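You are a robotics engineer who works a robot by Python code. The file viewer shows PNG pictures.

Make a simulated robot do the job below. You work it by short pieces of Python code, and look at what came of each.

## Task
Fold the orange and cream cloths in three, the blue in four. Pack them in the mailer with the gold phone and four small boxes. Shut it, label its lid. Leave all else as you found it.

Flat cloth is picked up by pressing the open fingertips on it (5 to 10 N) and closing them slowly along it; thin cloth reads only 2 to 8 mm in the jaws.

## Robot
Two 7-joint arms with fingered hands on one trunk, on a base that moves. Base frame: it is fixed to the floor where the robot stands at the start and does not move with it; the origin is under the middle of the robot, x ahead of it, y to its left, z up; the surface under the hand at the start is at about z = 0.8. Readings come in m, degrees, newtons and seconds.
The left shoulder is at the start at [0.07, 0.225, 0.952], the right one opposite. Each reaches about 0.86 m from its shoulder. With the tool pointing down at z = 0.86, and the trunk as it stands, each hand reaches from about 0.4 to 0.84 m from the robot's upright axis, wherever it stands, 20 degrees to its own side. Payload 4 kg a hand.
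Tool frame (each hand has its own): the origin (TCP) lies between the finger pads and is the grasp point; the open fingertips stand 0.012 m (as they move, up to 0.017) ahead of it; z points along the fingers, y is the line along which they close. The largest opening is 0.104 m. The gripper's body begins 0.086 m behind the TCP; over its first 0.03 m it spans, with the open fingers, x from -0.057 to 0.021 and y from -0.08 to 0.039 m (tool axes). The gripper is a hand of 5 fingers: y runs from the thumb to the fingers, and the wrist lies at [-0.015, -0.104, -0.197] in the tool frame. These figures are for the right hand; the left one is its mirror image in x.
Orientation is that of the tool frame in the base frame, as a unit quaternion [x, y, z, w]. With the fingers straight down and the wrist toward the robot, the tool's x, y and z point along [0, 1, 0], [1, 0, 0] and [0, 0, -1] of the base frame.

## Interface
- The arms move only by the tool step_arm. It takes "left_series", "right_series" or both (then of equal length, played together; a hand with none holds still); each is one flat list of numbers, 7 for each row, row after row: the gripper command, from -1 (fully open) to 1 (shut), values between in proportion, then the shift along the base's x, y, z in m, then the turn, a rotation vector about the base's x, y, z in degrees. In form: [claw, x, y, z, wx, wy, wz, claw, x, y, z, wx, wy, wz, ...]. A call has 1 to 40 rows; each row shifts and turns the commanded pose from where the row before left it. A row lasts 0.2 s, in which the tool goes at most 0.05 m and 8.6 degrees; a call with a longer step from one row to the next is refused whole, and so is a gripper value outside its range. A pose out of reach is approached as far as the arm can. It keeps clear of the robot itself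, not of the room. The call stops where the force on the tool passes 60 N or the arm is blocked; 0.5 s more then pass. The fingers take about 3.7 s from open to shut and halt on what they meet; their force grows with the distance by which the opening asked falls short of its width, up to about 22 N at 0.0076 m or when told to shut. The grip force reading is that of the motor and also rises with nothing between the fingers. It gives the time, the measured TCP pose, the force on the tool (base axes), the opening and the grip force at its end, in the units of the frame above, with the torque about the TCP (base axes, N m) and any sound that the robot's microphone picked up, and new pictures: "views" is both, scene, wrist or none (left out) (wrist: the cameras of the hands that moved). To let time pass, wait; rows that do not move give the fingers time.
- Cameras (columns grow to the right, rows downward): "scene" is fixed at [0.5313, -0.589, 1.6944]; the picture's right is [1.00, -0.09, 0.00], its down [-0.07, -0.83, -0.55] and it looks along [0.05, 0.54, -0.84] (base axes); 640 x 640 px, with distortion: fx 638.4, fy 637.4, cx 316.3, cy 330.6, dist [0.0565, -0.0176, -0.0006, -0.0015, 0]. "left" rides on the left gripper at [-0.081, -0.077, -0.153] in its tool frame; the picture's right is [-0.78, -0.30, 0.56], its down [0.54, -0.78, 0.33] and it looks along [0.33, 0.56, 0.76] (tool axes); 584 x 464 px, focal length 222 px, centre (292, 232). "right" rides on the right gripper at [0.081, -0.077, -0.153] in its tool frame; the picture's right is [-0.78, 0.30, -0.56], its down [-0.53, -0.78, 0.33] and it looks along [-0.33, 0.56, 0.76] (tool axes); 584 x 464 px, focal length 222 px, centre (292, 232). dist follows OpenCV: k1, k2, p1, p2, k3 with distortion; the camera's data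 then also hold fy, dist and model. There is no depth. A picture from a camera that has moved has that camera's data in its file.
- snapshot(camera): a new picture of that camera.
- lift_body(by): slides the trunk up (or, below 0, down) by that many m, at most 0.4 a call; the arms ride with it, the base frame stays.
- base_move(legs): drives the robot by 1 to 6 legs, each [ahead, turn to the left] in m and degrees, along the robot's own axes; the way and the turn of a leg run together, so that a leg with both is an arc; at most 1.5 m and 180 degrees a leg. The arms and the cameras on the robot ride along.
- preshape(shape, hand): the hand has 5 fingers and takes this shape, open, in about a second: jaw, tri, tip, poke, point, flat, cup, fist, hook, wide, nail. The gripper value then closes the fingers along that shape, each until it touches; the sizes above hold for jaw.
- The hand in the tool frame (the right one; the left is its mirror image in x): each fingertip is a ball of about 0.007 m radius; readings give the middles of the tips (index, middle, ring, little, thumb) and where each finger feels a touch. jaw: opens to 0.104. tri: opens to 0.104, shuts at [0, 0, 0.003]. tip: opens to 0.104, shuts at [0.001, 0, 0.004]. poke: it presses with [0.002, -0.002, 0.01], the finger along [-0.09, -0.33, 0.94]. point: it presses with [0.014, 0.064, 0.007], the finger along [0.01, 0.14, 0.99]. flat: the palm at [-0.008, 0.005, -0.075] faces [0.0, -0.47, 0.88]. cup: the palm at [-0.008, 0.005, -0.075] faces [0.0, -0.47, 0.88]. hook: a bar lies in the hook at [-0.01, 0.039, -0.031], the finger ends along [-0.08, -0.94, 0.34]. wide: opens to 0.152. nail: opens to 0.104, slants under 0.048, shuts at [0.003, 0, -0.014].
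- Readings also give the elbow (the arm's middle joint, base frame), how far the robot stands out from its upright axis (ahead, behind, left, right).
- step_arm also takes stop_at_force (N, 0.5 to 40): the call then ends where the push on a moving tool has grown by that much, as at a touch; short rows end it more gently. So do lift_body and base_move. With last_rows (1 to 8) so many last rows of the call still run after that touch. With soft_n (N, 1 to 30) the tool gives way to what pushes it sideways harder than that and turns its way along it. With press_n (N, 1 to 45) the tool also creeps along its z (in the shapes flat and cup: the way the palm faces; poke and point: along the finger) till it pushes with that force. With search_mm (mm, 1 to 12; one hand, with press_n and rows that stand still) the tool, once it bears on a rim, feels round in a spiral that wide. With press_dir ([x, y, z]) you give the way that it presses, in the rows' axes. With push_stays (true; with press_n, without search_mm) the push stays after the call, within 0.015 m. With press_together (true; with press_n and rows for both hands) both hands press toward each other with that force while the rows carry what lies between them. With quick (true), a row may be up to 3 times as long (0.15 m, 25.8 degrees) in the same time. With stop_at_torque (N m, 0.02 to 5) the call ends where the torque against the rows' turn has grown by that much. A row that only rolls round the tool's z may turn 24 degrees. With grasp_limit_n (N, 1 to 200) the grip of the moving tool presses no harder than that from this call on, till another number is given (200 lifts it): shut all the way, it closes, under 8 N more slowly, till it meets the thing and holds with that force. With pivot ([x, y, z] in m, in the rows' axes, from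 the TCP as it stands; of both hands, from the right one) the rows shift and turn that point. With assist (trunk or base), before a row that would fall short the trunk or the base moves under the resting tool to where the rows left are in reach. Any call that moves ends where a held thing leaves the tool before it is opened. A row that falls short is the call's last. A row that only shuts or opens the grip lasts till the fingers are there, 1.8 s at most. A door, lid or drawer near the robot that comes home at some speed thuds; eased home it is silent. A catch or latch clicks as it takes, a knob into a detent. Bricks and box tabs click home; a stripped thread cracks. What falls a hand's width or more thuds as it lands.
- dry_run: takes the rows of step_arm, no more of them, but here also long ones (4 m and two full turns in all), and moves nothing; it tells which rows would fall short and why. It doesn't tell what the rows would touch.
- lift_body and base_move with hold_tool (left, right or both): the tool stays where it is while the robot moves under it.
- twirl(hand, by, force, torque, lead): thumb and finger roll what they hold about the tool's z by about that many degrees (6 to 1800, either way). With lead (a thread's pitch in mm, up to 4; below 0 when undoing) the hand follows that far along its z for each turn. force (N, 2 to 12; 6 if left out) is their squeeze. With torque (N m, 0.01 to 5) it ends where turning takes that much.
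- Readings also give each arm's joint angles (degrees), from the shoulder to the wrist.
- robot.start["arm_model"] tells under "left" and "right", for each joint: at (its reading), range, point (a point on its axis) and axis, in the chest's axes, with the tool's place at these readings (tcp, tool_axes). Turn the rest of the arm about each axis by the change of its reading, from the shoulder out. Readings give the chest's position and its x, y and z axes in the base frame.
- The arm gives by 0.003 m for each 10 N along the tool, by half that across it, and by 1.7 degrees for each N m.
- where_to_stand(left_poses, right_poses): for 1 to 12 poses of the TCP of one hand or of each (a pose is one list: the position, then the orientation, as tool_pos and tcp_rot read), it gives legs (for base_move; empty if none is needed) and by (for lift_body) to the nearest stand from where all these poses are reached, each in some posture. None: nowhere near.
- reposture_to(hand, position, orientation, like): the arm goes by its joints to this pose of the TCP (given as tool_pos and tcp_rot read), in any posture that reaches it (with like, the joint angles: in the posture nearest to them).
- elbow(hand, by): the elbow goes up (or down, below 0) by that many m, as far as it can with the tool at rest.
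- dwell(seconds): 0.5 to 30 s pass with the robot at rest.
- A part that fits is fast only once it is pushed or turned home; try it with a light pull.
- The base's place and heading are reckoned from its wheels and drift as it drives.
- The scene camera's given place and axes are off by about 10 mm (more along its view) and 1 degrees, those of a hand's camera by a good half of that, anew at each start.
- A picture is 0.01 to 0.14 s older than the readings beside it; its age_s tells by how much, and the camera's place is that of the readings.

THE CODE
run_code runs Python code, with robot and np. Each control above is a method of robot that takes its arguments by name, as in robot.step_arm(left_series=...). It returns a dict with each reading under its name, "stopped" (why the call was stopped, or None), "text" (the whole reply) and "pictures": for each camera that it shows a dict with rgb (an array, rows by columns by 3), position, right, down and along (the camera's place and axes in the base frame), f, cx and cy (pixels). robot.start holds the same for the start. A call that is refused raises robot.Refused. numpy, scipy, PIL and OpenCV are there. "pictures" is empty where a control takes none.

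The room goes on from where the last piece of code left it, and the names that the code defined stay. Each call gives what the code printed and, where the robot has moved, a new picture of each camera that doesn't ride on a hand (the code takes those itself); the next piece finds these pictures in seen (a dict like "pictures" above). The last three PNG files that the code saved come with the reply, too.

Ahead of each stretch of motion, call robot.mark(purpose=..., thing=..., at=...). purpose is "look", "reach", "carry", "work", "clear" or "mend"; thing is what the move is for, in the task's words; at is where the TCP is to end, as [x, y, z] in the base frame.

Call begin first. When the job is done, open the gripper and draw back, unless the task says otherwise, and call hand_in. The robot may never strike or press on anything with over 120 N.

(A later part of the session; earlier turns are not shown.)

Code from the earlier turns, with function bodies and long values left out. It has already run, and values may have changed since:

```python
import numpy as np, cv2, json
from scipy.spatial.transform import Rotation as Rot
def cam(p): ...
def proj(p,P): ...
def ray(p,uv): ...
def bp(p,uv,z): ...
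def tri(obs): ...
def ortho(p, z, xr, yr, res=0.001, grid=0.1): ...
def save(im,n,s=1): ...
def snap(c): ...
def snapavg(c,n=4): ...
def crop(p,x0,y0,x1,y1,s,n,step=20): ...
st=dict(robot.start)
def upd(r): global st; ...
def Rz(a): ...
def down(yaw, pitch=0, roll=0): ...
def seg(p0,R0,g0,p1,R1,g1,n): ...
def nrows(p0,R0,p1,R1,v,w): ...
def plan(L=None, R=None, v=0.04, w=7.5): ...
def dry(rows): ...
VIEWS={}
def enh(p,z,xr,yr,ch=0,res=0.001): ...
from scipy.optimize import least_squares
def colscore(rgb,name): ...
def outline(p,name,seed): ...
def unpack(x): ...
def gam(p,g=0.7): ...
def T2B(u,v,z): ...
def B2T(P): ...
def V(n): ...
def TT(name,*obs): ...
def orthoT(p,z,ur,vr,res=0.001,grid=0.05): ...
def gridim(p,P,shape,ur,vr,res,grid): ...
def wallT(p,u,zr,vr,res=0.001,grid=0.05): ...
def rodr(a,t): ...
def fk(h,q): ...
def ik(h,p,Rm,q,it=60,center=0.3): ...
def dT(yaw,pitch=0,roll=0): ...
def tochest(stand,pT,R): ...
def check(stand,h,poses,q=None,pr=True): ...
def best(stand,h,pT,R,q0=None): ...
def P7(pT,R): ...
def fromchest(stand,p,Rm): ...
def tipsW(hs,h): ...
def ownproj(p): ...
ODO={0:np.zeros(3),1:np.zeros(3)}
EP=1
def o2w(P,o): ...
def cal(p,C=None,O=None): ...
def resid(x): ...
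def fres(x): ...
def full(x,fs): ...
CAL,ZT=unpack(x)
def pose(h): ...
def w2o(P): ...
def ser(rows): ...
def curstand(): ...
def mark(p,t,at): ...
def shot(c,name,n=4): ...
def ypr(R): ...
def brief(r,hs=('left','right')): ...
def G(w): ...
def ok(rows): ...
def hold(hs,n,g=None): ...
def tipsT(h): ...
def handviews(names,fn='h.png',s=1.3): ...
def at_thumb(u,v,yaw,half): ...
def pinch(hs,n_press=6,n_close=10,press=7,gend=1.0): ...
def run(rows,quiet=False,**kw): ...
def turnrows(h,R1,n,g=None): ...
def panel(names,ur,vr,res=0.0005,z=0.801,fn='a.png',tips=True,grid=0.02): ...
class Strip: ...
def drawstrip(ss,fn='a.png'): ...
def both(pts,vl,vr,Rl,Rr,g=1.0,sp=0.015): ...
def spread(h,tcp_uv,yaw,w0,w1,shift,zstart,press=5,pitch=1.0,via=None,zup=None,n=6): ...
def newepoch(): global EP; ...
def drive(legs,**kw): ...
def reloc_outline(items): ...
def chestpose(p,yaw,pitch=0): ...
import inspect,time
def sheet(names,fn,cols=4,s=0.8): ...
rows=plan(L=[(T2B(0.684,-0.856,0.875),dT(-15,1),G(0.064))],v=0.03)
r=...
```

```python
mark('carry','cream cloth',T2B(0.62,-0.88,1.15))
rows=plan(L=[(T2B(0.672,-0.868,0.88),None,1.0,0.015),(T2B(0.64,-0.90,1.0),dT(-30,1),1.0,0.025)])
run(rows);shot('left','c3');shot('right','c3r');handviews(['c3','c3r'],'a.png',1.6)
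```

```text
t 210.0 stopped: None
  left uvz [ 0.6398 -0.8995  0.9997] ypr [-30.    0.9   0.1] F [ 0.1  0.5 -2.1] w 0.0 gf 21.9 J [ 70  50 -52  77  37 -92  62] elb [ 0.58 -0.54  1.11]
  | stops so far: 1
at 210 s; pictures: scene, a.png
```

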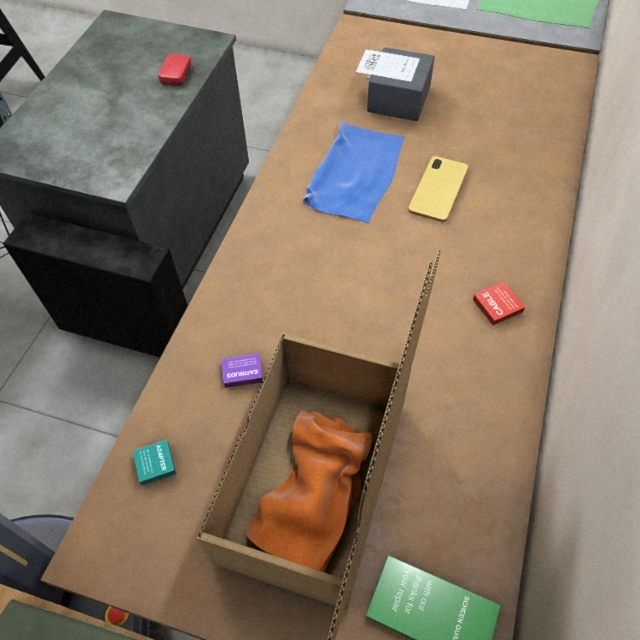

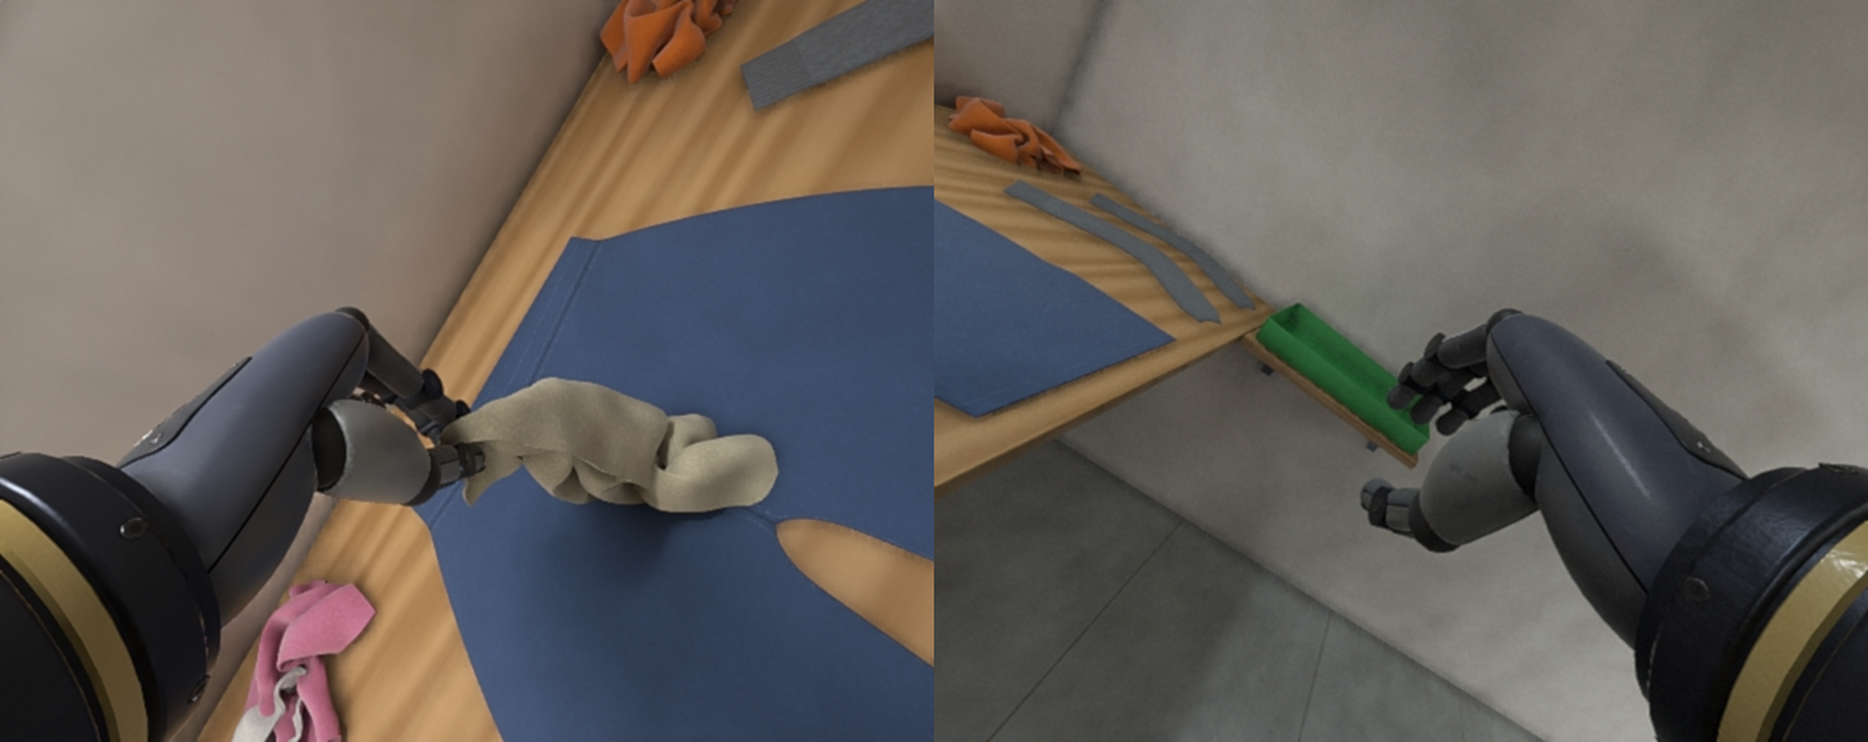

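```python
S=curstand();qL=np.radians(st['left_joint angles'])
check(S,'left',[((0.60,-0.92,1.12),dT(-40,10)),((0.56,-0.90,1.28),dT(-55,25)),((0.43,-0.76,1.33),dT(-65,35))],qL)
rows=plan(L=[(T2B(0.60,-0.92,1.12),dT(-40,10),1.0,0.03),(T2B(0.56,-0.90,1.28),dT(-55,25),1.0,0.03)])
if ok(rows):
    run(rows);shot('left','c4');shot('right','c4r');handviews(['c4','c4r'],'a.png',1.6)
```

```text
left [ 0.6  -0.92  1.12] m 23 j6 q [ 89.  51. -66.  83.  43. -92.  60.] elb [ 0.58 -0.54  1.18] wr [ 0.5  -0.82  1.3 ] wr_c [0.55 0.34 0.12]
left [ 0.56 -0.9   1.28] m 28 j6 q [108.  54. -72.  92.  50. -87.  51.] elb [ 0.59 -0.51  1.24] wr [ 0.47 -0.75  1.41] wr_c [0.47 0.32 0.24]
left [ 0.43 -0.76  1.33] m 19 j6 q [131.  62. -79. 125.  64. -96.  66.] elb [ 0.6  -0.44  1.29] wr [ 0.36 -0.57  1.43] wr_c [0.28 0.24 0.26]
t 213.1 stopped: None
  left uvz [ 0.5596 -0.9003  1.2802] ypr [-54.8  24.9   0. ] F [-0.4  0.7 -2.8] w 0.0 gf 21.4 J [ 93  48 -48  92  38 -96  42] elb [ 0.58 -0.55  1.2 ]
  | stops so far: 1
at 218 s; pictures: scene, a.png
```

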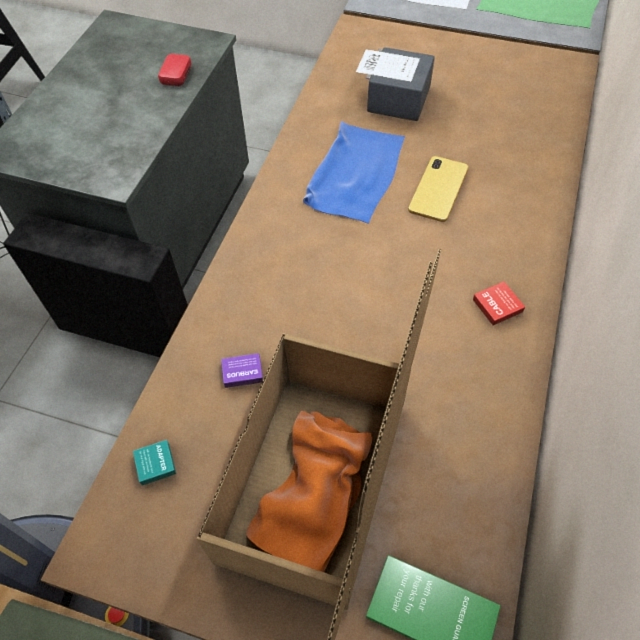

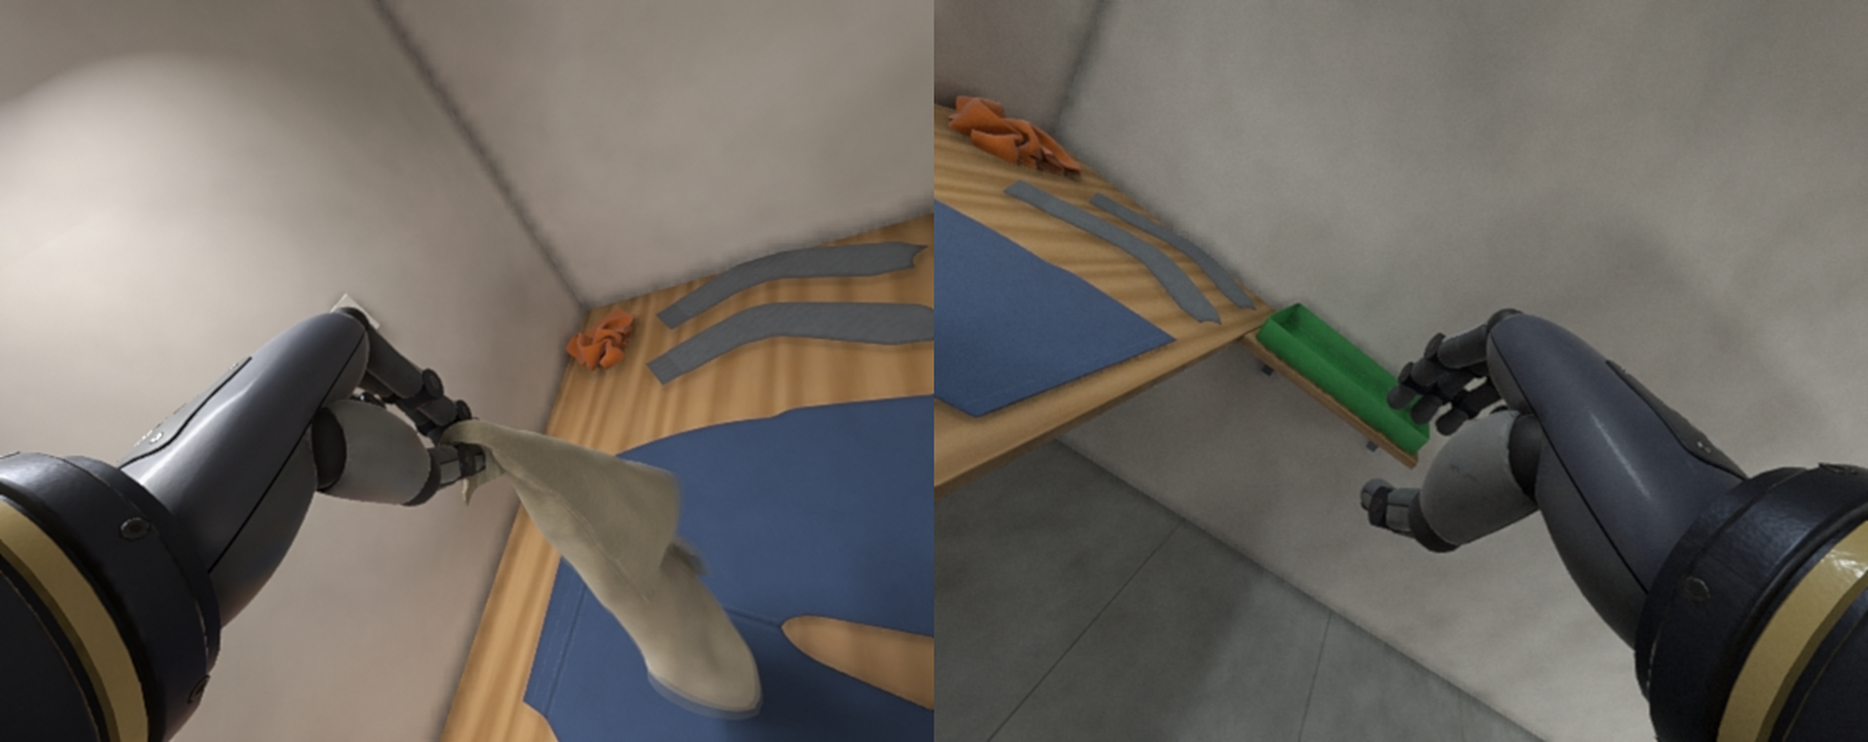

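```python
shot('left','c5',1);p=V('c5');im=np.ascontiguousarray(np.clip(p['rgb'],0,255).astype(np.uint8)).copy()
im=cv2.resize(im,None,fx=2.5,fy=2.5,interpolation=cv2.INTER_CUBIC)
t=pose('left')[0]
for d in np.arange(0,0.5,0.05):
    uv=proj(p,[t-[0,0,d]])[0]*2.5;cv2.circle(im,(int(uv[0]),int(uv[1])),3,(255,0,0),-1);cv2.putText(im,'%.2f'%d,(int(uv[0])+5,int(uv[1])),0,0.45,(255,255,0),1)
save(im,'a.png',1)
```

```text
at 218 s; pictures: a.png
```

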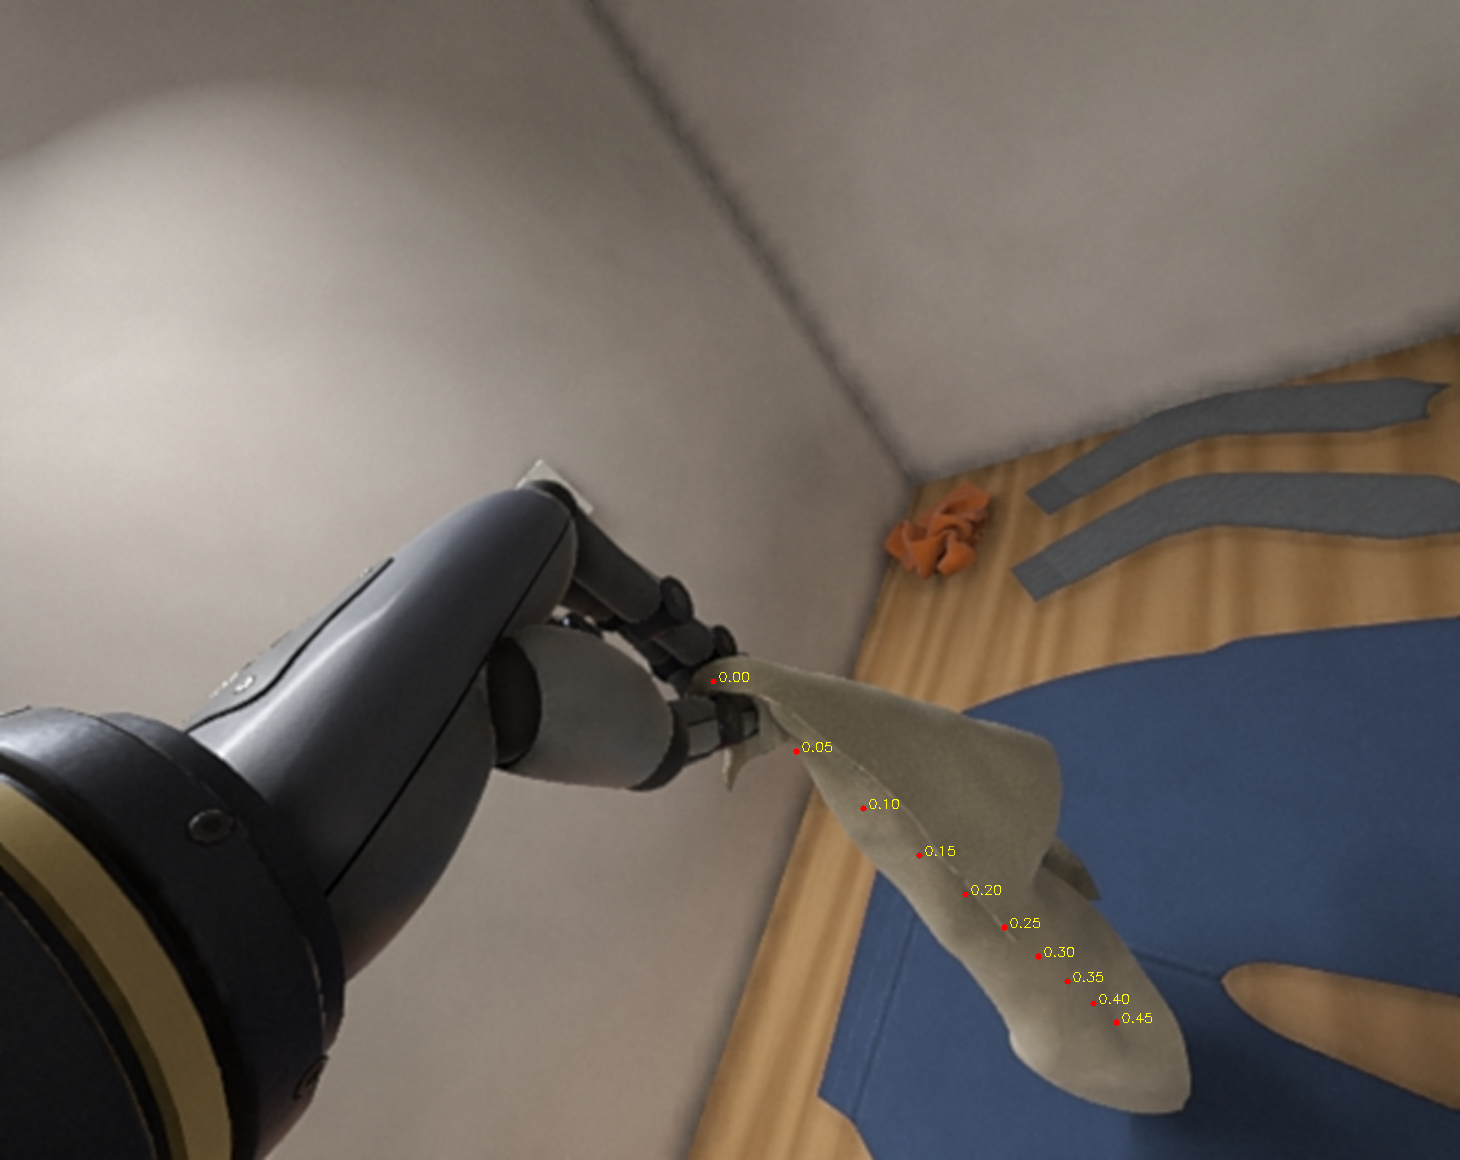

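```python
S=curstand();qL=np.radians(st['left_joint angles'])
for c,yaw,pit in[((0.52,0.14,0.17),0,35),((0.52,0.16,0.17),-10,35),((0.52,0.2,0.17),0,35),((0.52,0.16,0.17),-20,45)]:
    P,R=chestpose(c,yaw,pit);check(S,'left',[(B2T(P),R)],qL)
    rows=plan(L=[(P,R,1.0)],v=0.035);print(ok(rows))
```

```text
left [ 0.308 -0.834  1.343] m 23 j6 q [123.  43. -73. 115.  61. -92.  68.] elb [ 0.55 -0.54  1.32] wr [ 0.28 -0.64  1.44] wr_c [0.32 0.16 0.27]
True
left [ 0.328 -0.83   1.343] m 28 j4 q [111.  48. -59. 116.  63. -86.  54.] elb [ 0.57 -0.53  1.27] wr [ 0.34 -0.63  1.44] wr_c [0.33 0.21 0.27]
True
left [ 0.367 -0.821  1.343] m 24 j6 q [117.  52. -65. 117.  61. -91.  59.] elb [ 0.58 -0.51  1.28] wr [ 0.34 -0.62  1.44] wr_c [0.32 0.22 0.27]
True
left [ 0.328 -0.83   1.343] m 22 j4 q [ 94.  52. -43. 122.  59. -75.  46.] elb [ 0.59 -0.53  1.2 ] wr [ 0.37 -0.62  1.41] wr_c [0.32 0.25 0.24]
True
at 218 s; pictures: scene
```

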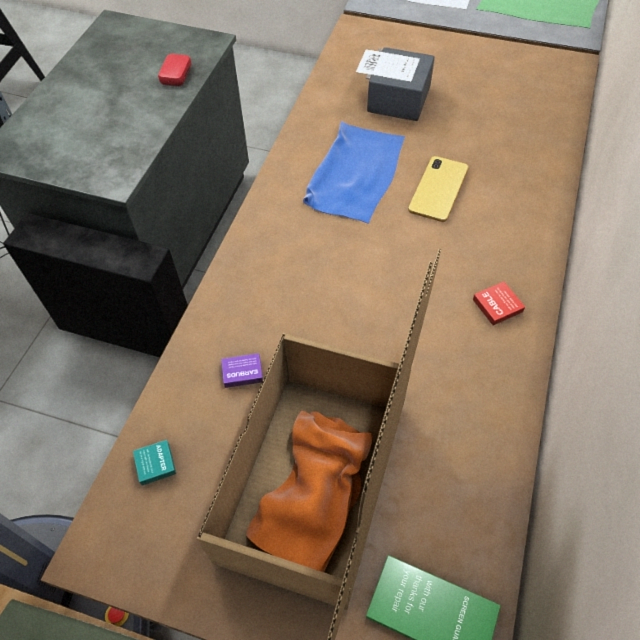

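```python
mark('carry','cream cloth',T2B(0.47,0.39,1.34))
P,R=chestpose((0.52,0.16,0.17),-10,35)
run(plan(L=[(P,R,1.0)],v=0.03),quiet=True)
r=drive([[-0.46,0],[0,93],[0.035,0]])
shot('scene','s1',1);shot('left','c6',1);shot('right','c6r',1);handviews(['c6','c6r'],'a.png',1.6)
```

```text
t 228.7 stopped: None
  | stops so far: 1
stand [ 0.     0.111 13.461  1.174]
at 231 s; pictures: scene, a.png
```

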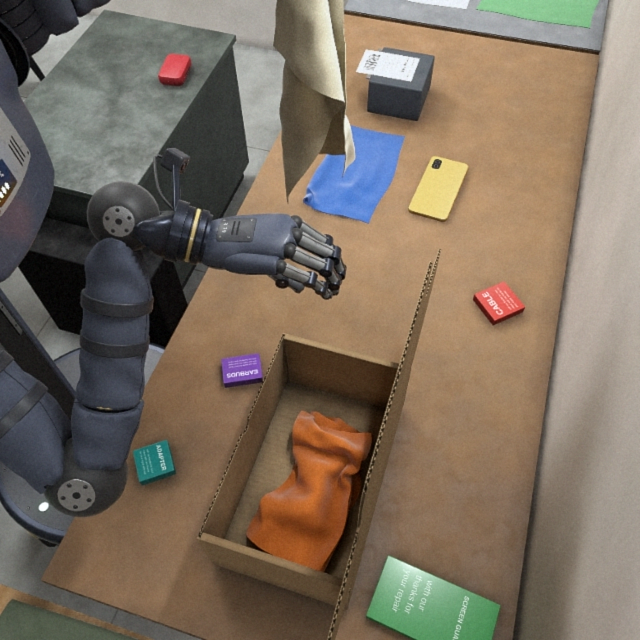

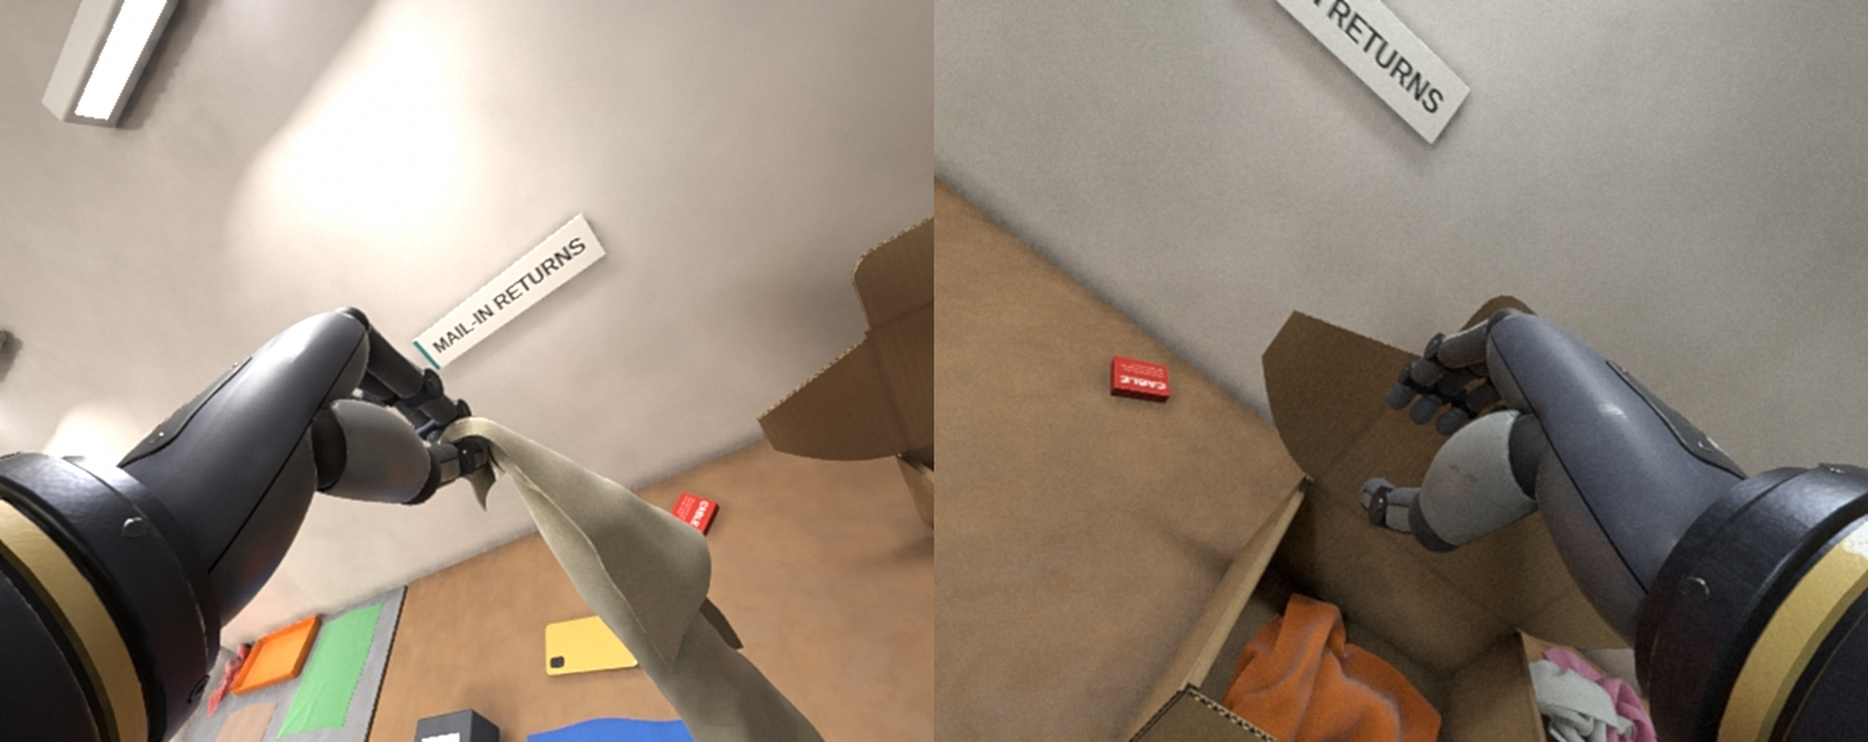

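```python
shot('scene','s1',4);shot('left','c6',4);shot('right','c6r',4)
crop(VIEWS['s1'],240,0,400,220,6,'a.png')
crop(VIEWS['c6'],230,230,584,464,4,'b.png')
crop(VIEWS['c6r'],80,160,400,464,4,'c.png')
print(B2T(pose('left')[0]),B2T(pose('right')[0]),ODO,EP)
```

```text
[0.4686 0.3885 1.3436] [0.5567 0.1111 1.0829] {0: array([0., 0., 0.]), 1: array([-0.0031,  0.0015, -0.0087]), 2: array([-0.0023,  0.0023, -0.0059]), 3: array([-0.0023,  0.0023, -0.0059]), 4: array([-0.0023,  0.0023, -0.0059]), 5: array([-0.0023,  0.0023, -0.0059]), 6: array([-0.0023,  0.0023, -0.0059])} 6
at 235 s; pictures: a.png, b.png, c.png
```

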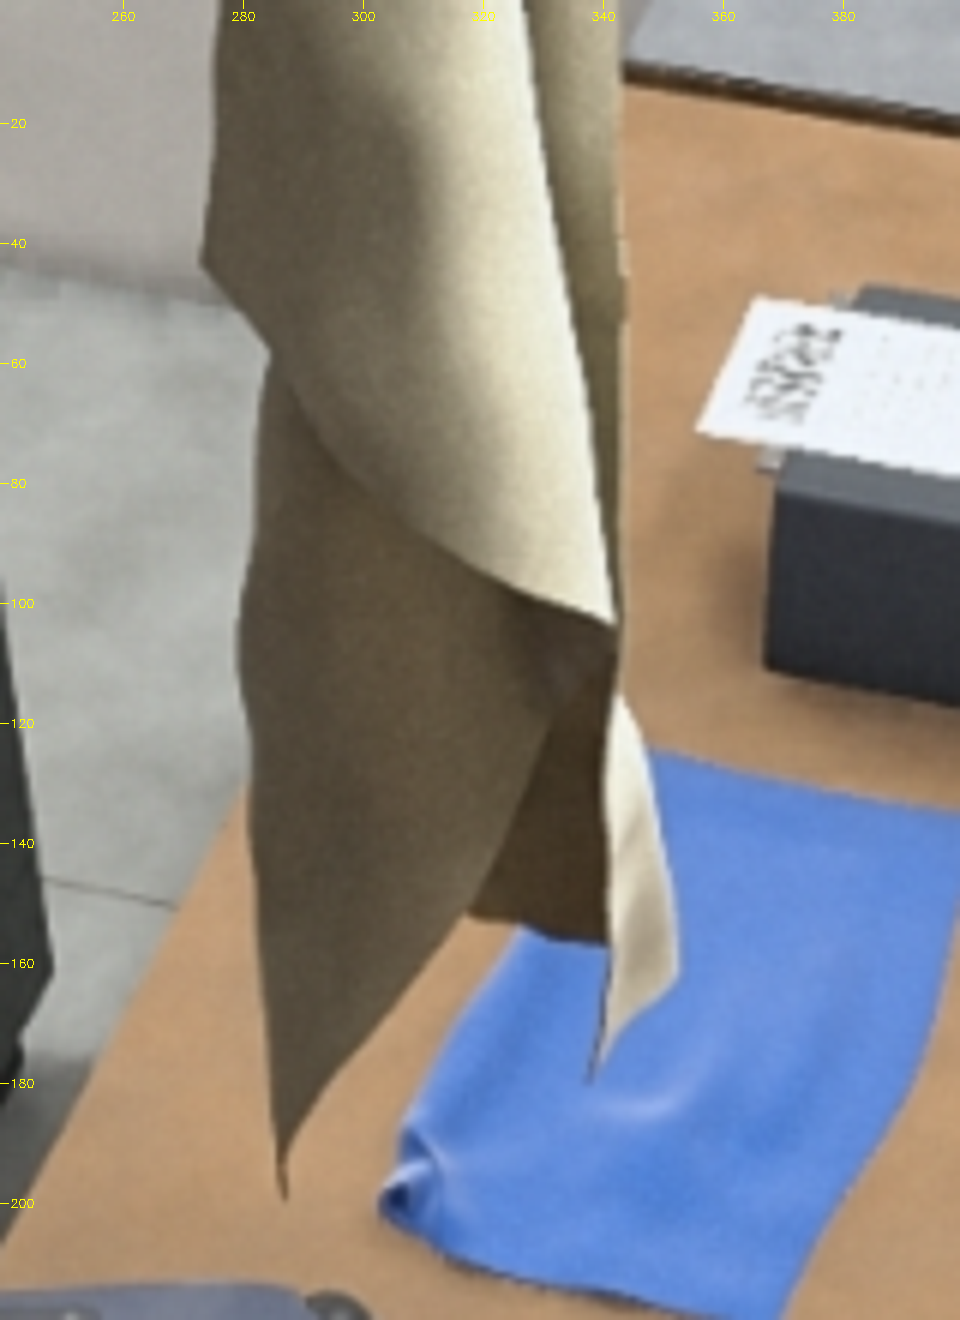

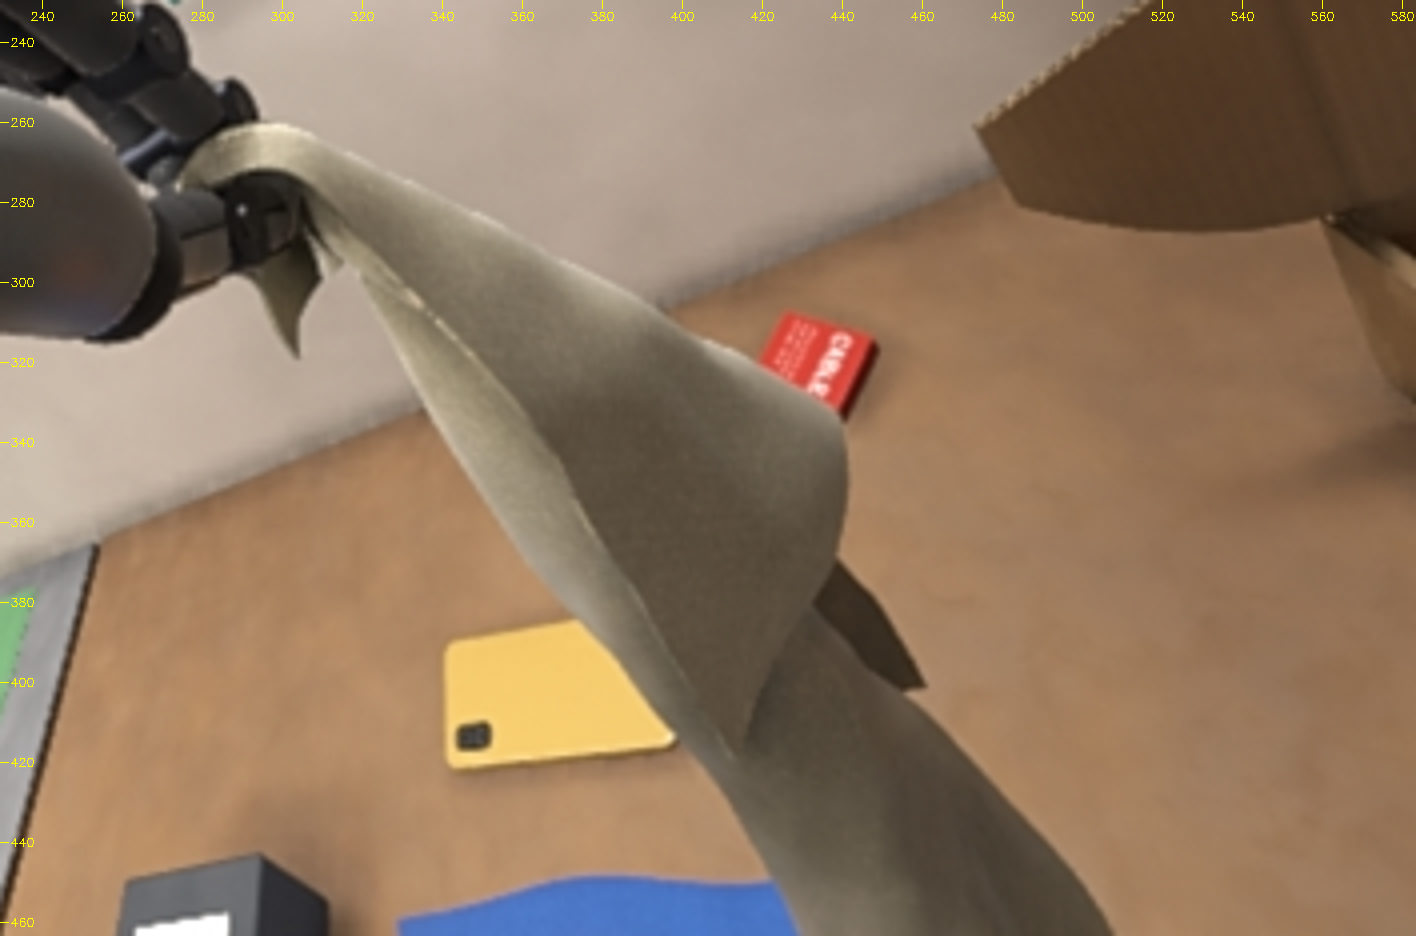

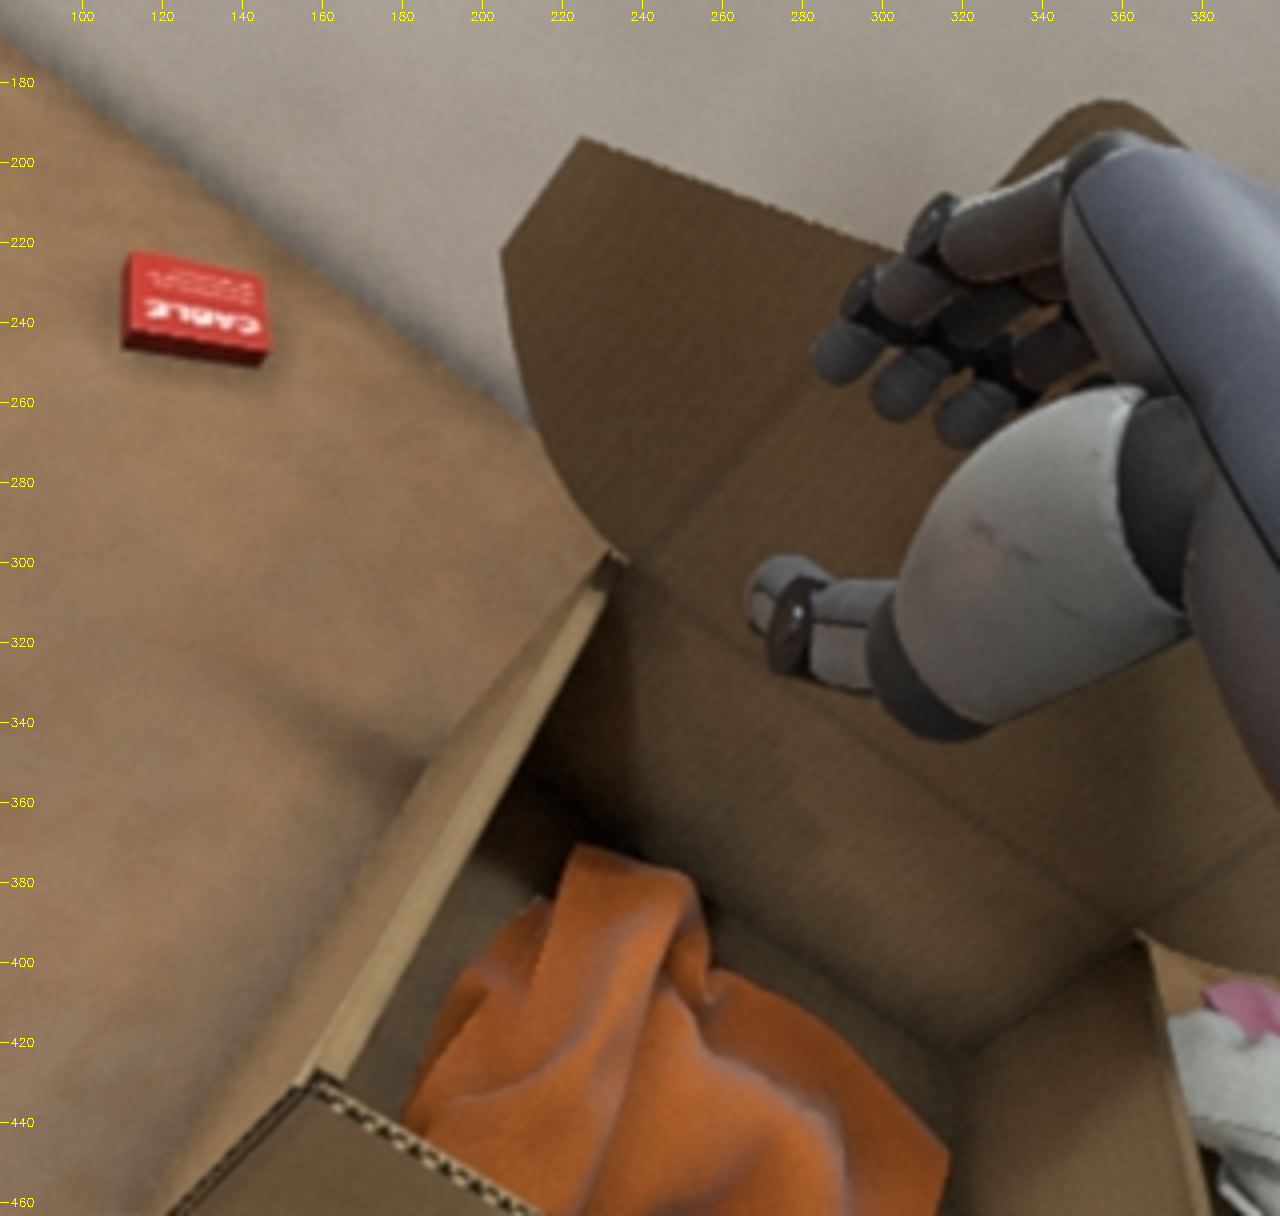

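```python
crop(VIEWS['s0'],400,140,540,340,6,'a.png')
crop(VIEWS['s0'],120,320,420,620,4,'b.png')
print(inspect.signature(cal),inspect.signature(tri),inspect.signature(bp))
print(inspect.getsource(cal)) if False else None
```

```text
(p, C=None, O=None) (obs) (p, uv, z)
at 235 s; pictures: a.png, b.png
```

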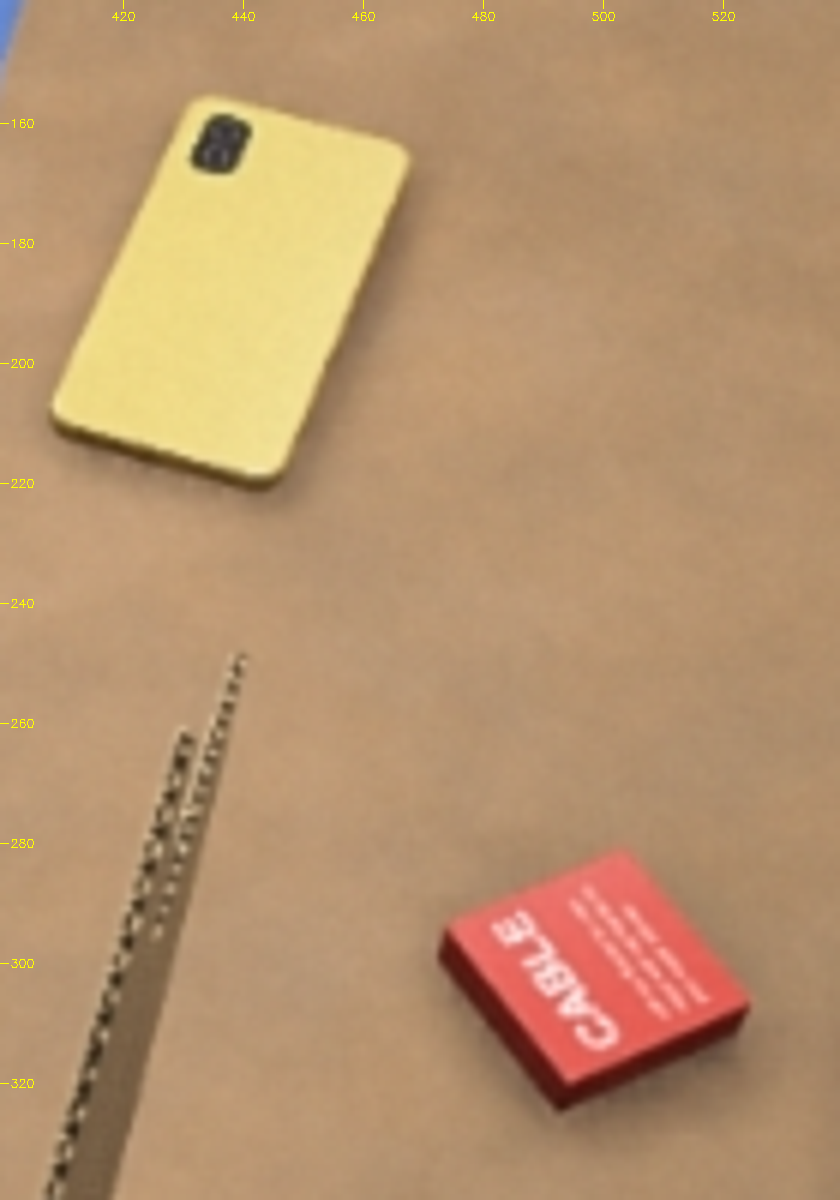

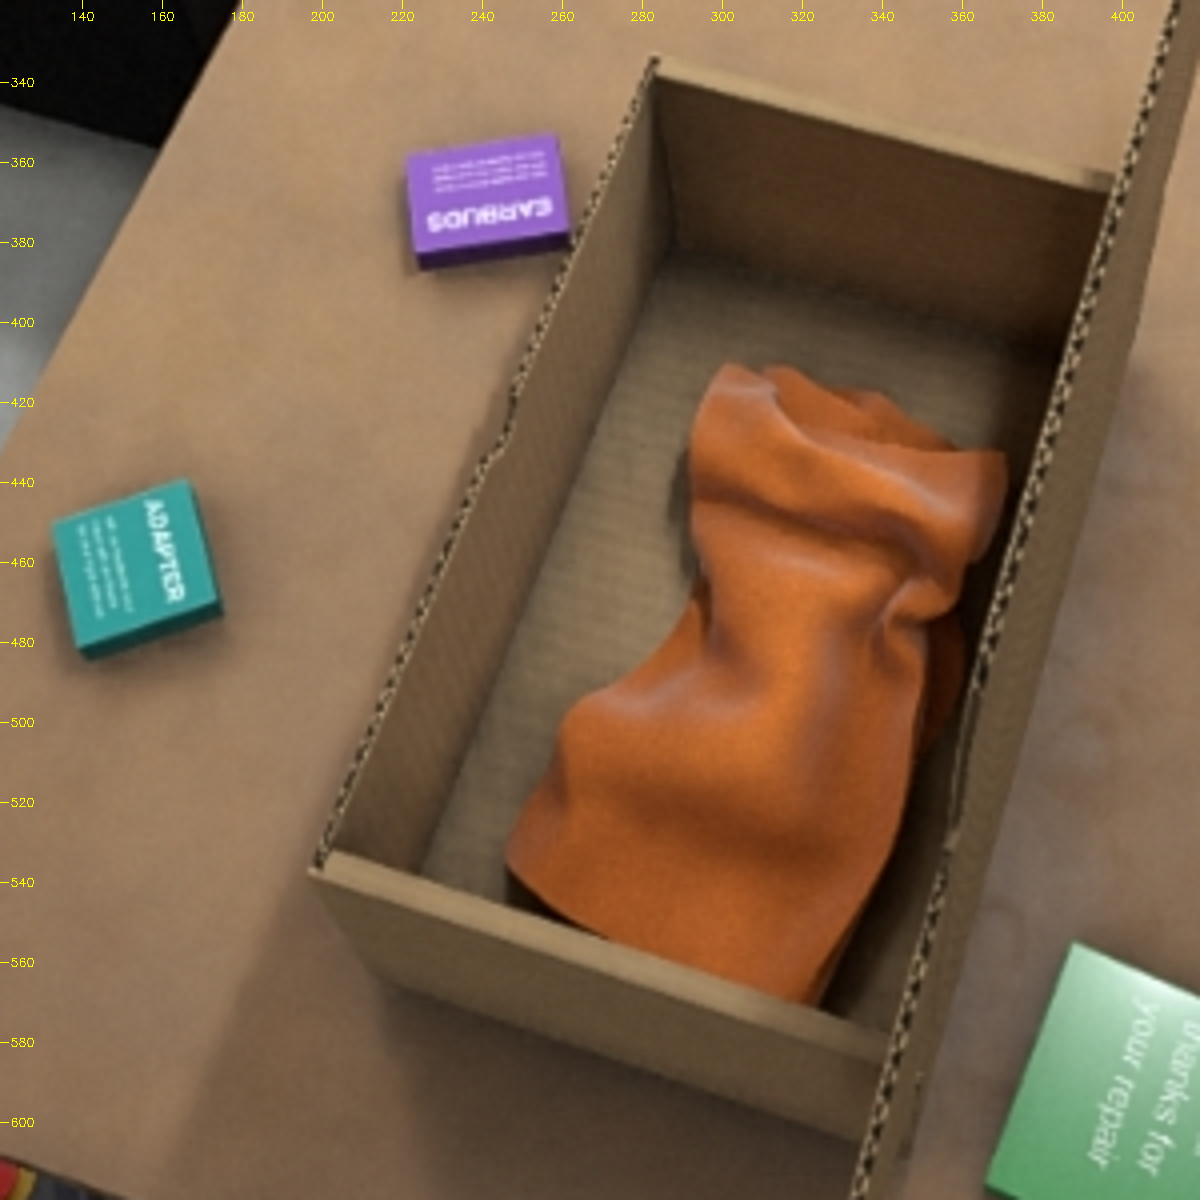

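```python
def reloc_pts(items,fs=0.7):
    # items: (name, z or None, [(view,uv),...])
    X0=np.array([tri([(V(n),uv) for n,uv in obs])[0] for nm,z,obs in items])
    def res(x):
        O=dict(ODO);O[EP]=x[:3];X=x[3:].reshape(-1,3);out=[];C={}
        for (nm,z,obs),P in zip(items,X):
            for n,uv in obs:
                if n not in C: C[n]=cal(VIEWS[n],CAL,O)
                out+=list(proj(C[n],[P])[0]-uv)
            if z is not None: out.append((P[2]-z)/0.001)
        return np.array(out)
    s=least_squares(res,np.r_[ODO[EP],X0.ravel()],loss='soft_l1',f_scale=fs,x_scale=0.01)
    print('odo',ODO[EP],'->',s.x[:3],'rms',np.sqrt(np.mean(s.fun**2)).round(2),'max',abs(s.fun).max().round(2));ODO[EP]=s.x[:3]
    for (nm,z,obs),P in zip(items,s.x[3:].reshape(-1,3)): print(' ',nm,B2T(P).round(4))
    print(np.round(curstand(),3))
reloc_pts([('phcam',0.809,[('s0',(436.3,163.4)),('c6',(348,413.3))]),
('A',None,[('s0',(473.5,293.5)),('c6r',(110.5,241.5))]),('B',None,[('s0',(503.5,281)),('c6r',(112.5,222.5))]),
('C',None,[('s0',(524.5,306.5)),('c6r',(144.5,228)),('c6',(426.5,307.5))]),('D',None,[('s0',(494.5,320.3)),('c6r',(147,246.5)),('c6',(448,315))]),
('wing',None,[('s0',(439.5,249)),('c6r',(225,193.5)),('c6',(473.5,261))]),
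('mfl',0.923,[('s0',(283.5,333.5)),('c6r',(156,429))])])
print(B2T(pose('left')[0]))
for nm,uv in[('k1',(342,104)),('k2',(338,180)),('k3',(287,199)),('k1b',(273,44))]:
    d=ray(V('s1'),np.array([uv]))
    print(nm,[B2T(bp(V('s1'),np.array([uv]),z)[0]).round(3) for z in(1.15,1.1,1.05,1.0,0.95,0.9)])
TT('k2',('s1',(338,180)),('c6',(461,401)));TT('k1?',('s1',(342,104)),('c6',(461,401)));TT('k1b',('s1',(273,44)),('c6',(415,418)))
```

```text
odo [-0.0023  0.0023 -0.0059] -> [-0.0019  0.0096 -0.019 ] rms 0.3 max 0.9
  phcam [0.6235 0.6461 0.809 ]
  A [0.7504 0.3549 0.8113]
  B [0.7935 0.3935 0.813 ]
  C [0.8344 0.3511 0.8144]
  D [0.7926 0.3103 0.8129]
  wing [0.6858 0.2204 1.056 ]
  mfl [0.5029 0.1178 0.9231]
[-0.001  0.118 12.712  1.174]
[0.4711 0.3892 1.3436]
k1 [array([0.519, 0.338, 1.15 ]), array([0.501, 0.4  , 1.1  ]), array([0.483, 0.463, 1.05 ]), array([0.465, 0.525, 1.   ]), array([0.447, 0.587, 0.95 ]), array([0.429, 0.649, 0.9  ])]
k2 [array([0.554, 0.206, 1.15 ]), array([0.539, 0.256, 1.1  ]), array([0.525, 0.306, 1.05 ]), array([0.51 , 0.356, 1.   ]), array([0.495, 0.406, 0.95 ]), array([0.48 , 0.456, 0.9  ])]
k3 [array([0.507, 0.16 , 1.15 ]), array([0.488, 0.205, 1.1  ]), array([0.469, 0.251, 1.05 ]), array([0.45 , 0.297, 1.   ]), array([0.43 , 0.342, 0.95 ]), array([0.411, 0.388, 0.9  ])]
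k1b [array([0.39 , 0.432, 1.15 ]), array([0.36 , 0.503, 1.1  ]), array([0.33 , 0.574, 1.05 ]), array([0.3  , 0.644, 1.   ]), array([0.27 , 0.715, 0.95 ]), array([0.24 , 0.786, 0.9  ])]
k2 [0.5113 0.3513 1.0049] [0.0001 0.0001]
k1? [0.4889 0.3536 1.1134] [0.0287 0.0287]
k1b [0.4195 0.3627 1.1985] [0.0001 0.0001]
at 235 s; pictures: none, as the robot has not moved
```

```python
TT('k1',('s1',(342,104)),('c6',(438,334)))
for z in(1.18,1.16,1.14,1.12,1.10): 
    P=bp(V('s1'),np.array([(342,104)]),z);print(B2T(P[0]).round(3),proj(V('c6'),P)[0].round(1))
for uv in[(320,96),(305,85),(292,70),(284,58)]:
    print(uv,[ (z,proj(V('c6'),bp(V('s1'),np.array([uv]),z))[0].round().tolist()) for z in(1.22,1.2,1.18,1.16,1.14)])
```

```text
k1 [0.5173 0.3259 1.1535] [0.0065 0.0065]
[0.53  0.301 1.18 ] [439.3 300.7]
[0.523 0.326 1.16 ] [428.  323.6]
[0.515 0.351 1.14 ] [417.4 344.9]
[0.508 0.375 1.12 ] [407.6 364.9]
[0.501 0.4   1.1  ] [398.3 383.7]
(320, 96) [(1.22, [474.0, 268.0]), (1.2, [460.0, 297.0]), (1.18, [446.0, 324.0]), (1.16, [434.0, 350.0]), (1.14, [422.0, 373.0])]
(305, 85) [(1.22, [473.0, 289.0]), (1.2, [457.0, 321.0]), (1.18, [443.0, 350.0]), (1.16, [430.0, 377.0]), (1.14, [417.0, 403.0])]
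(292, 70) [(1.22, [462.0, 319.0]), (1.2, [446.0, 352.0]), (1.18, [430.0, 384.0]), (1.16, [416.0, 413.0]), (1.14, [403.0, 440.0])]
(284, 58) [(1.22, [449.0, 343.0]), (1.2, [432.0, 378.0]), (1.18, [416.0, 411.0]), (1.16, [401.0, 441.0]), (1.14, [387.0, 470.0])]
at 235 s; pictures: none, as the robot has not moved
```

```python
S=curstand();qL=np.radians(st['left_joint angles']);qR=np.radians(st['right_joint angles']);print(S,st['left_joint angles'],st['right_joint angles'],ypr(pose('left')[1]),ypr(pose('right')[1]))
def frame(y,z):
    y=np.array(y,float);z=np.array(z,float);z/=np.linalg.norm(z);y-=z*(y@z);y/=np.linalg.norm(y)
    M=np.c_[T2B(*np.cross(y,z)),T2B(*y),T2B(*z)];return Rot.from_matrix(M)
def rollpose(yaw,roll):
    a=np.radians(yaw);r=np.radians(roll);return frame((np.cos(a),np.sin(a),0),(-np.sin(a)*np.sin(r),np.cos(a)*np.sin(r),-np.cos(r)))
print((rollpose(20,0)*dT(20).inv()).magnitude(),(rollpose(20,30)*dT(20,0,30).inv()).magnitude(),(rollpose(20,30)*dT(20,0,-30).inv()).magnitude())
pl=np.array([0.53,0.36,1.25]);off=np.array([0.523-0.471,0.326-0.389,1.16-1.3436+0.025])
for D in(-45,-60,-75,-90):
    print('D',D)
    check(S,'left',[(pl,dT(2.7+D,35))],qL)
    k=pl+Rz(D).apply(off)
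    check(S,'right',[(k,rollpose(90+D,r)) for r in(30,45,60)],qR)
```

```text
(np.float64(-0.0008654422619100502), np.float64(0.11816715048937795), np.float64(12.711660820477267), np.float64(1.1738999999999997)) [97.1, 39.4, -39.5, 115.9, 54.4, -98.7, 46.6] [41.9, 24.0, -34.3, 134.7, 0.6, -97.1, 41.1] [ 2.8395 34.9901  0.0432] [12.7477 34.8465 -0.0904]
3.3306690738754696e-16 4.163336342344337e-17 1.0471975511965976
D -45
left [0.53 0.36 1.25] m 44 j4 q [ 76.  44. -36. 100.  92. -64.  -4.] elb [0.21 0.62 1.13] wr [0.39 0.5  1.35] wr_c [0.47 0.29 0.18]
right [0.522 0.279 1.091] m 34 j6 q [ 69.  19. -45.  93.  73. -81.  38.] elb [ 0.43 -0.11  1.08] wr [0.53 0.13 1.25] wr_c [ 0.52 -0.11  0.08]
right [0.522 0.279 1.091] m 47 j6 q [ 68.  24. -48.  91.  87. -68.  38.] elb [ 0.43 -0.14  1.07] wr [0.55 0.1  1.22] wr_c [ 0.54 -0.14  0.05]
right [0.522 0.279 1.091] m 49 j2 q [ 63.  26. -47.  88.  99. -60.  35.] elb [ 0.41 -0.15  1.05] wr [0.57 0.08 1.18] wr_c [ 0.55 -0.17  0.  ]
D -60
left [0.53 0.36 1.25] m 44 j6 q [ 77.  39. -34.  88. 107. -71. -24.] elb [0.23 0.6  1.13] wr [0.44 0.54 1.35] wr_c [0.52 0.31 0.18]
right [0.501 0.283 1.091] m 32 j6 q [ 69.  20. -48. 105.  60. -83.  62.] elb [ 0.43 -0.11  1.07] wr [0.47 0.13 1.25] wr_c [ 0.46 -0.09  0.08]
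right [0.501 0.283 1.091] m 38 j4 q [ 66.  27. -50. 106.  68. -67.  65.] elb [ 0.42 -0.16  1.06] wr [0.49 0.1  1.22] wr_c [ 0.47 -0.12  0.05]
right [0.501 0.283 1.091] m 38 j4 q [ 59.  31. -48. 106.  75. -53.  64.] elb [ 0.4  -0.18  1.03] wr [0.5  0.08 1.18] wr_c [ 0.48 -0.15  0.  ]
D -75
left [0.53 0.36 1.25] m 32 j6 q [ 81.  34. -35.  73. 118. -83. -40.] elb [0.25 0.58 1.15] wr [0.48 0.55 1.35] wr_c [0.57 0.32 0.18]
right [0.483 0.293 1.091] m 26 j6 q [ 73.  18. -56. 112.  50. -89.  85.] elb [ 0.44 -0.1   1.09] wr [0.41 0.16 1.25] wr_c [ 0.41 -0.05  0.08]
right [0.483 0.293 1.091] m 27 j4 q [ 70.  27. -58. 117.  51. -71.  93.] elb [ 0.43 -0.16  1.08] wr [0.42 0.12 1.22] wr_c [ 0.41 -0.09  0.05]
right [0.483 0.293 1.091] m 25 j4 q [ 61.  32. -56. 119.  47. -55.  99.] elb [ 0.4  -0.19  1.05] wr [0.43 0.09 1.18] wr_c [ 0.41 -0.12  0.  ]
D -90
left [0.53 0.36 1.25] m 19 j6 q [ 88.  28. -41.  55. 128. -96. -54.] elb [0.28 0.56 1.18] wr [0.54 0.56 1.35] wr_c [0.62 0.31 0.18]
right [0.467 0.308 1.091] m 17 j6 q [ 80.  14. -65. 114.  45. -98. 107.] elb [ 0.44 -0.07  1.13] wr [0.36 0.2  1.25] wr_c [ 0.37 -0.    0.08]
right [0.467 0.308 1.091] m 23 j4 q [ 80.  23. -71. 121.  40. -81. 121.] elb [ 0.44 -0.13  1.13] wr [0.36 0.16 1.22] wr_c [ 0.36 -0.04  0.05]
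right [0.467 0.308 1.091] m 18 j4 q [ 69.  28. -68. 126.  27. -71. 127.] elb [ 0.42 -0.16  1.07] wr [0.36 0.13 1.18] wr_c [ 0.36 -0.07  0.  ]
at 235 s; pictures: none, as the robot has not moved
```

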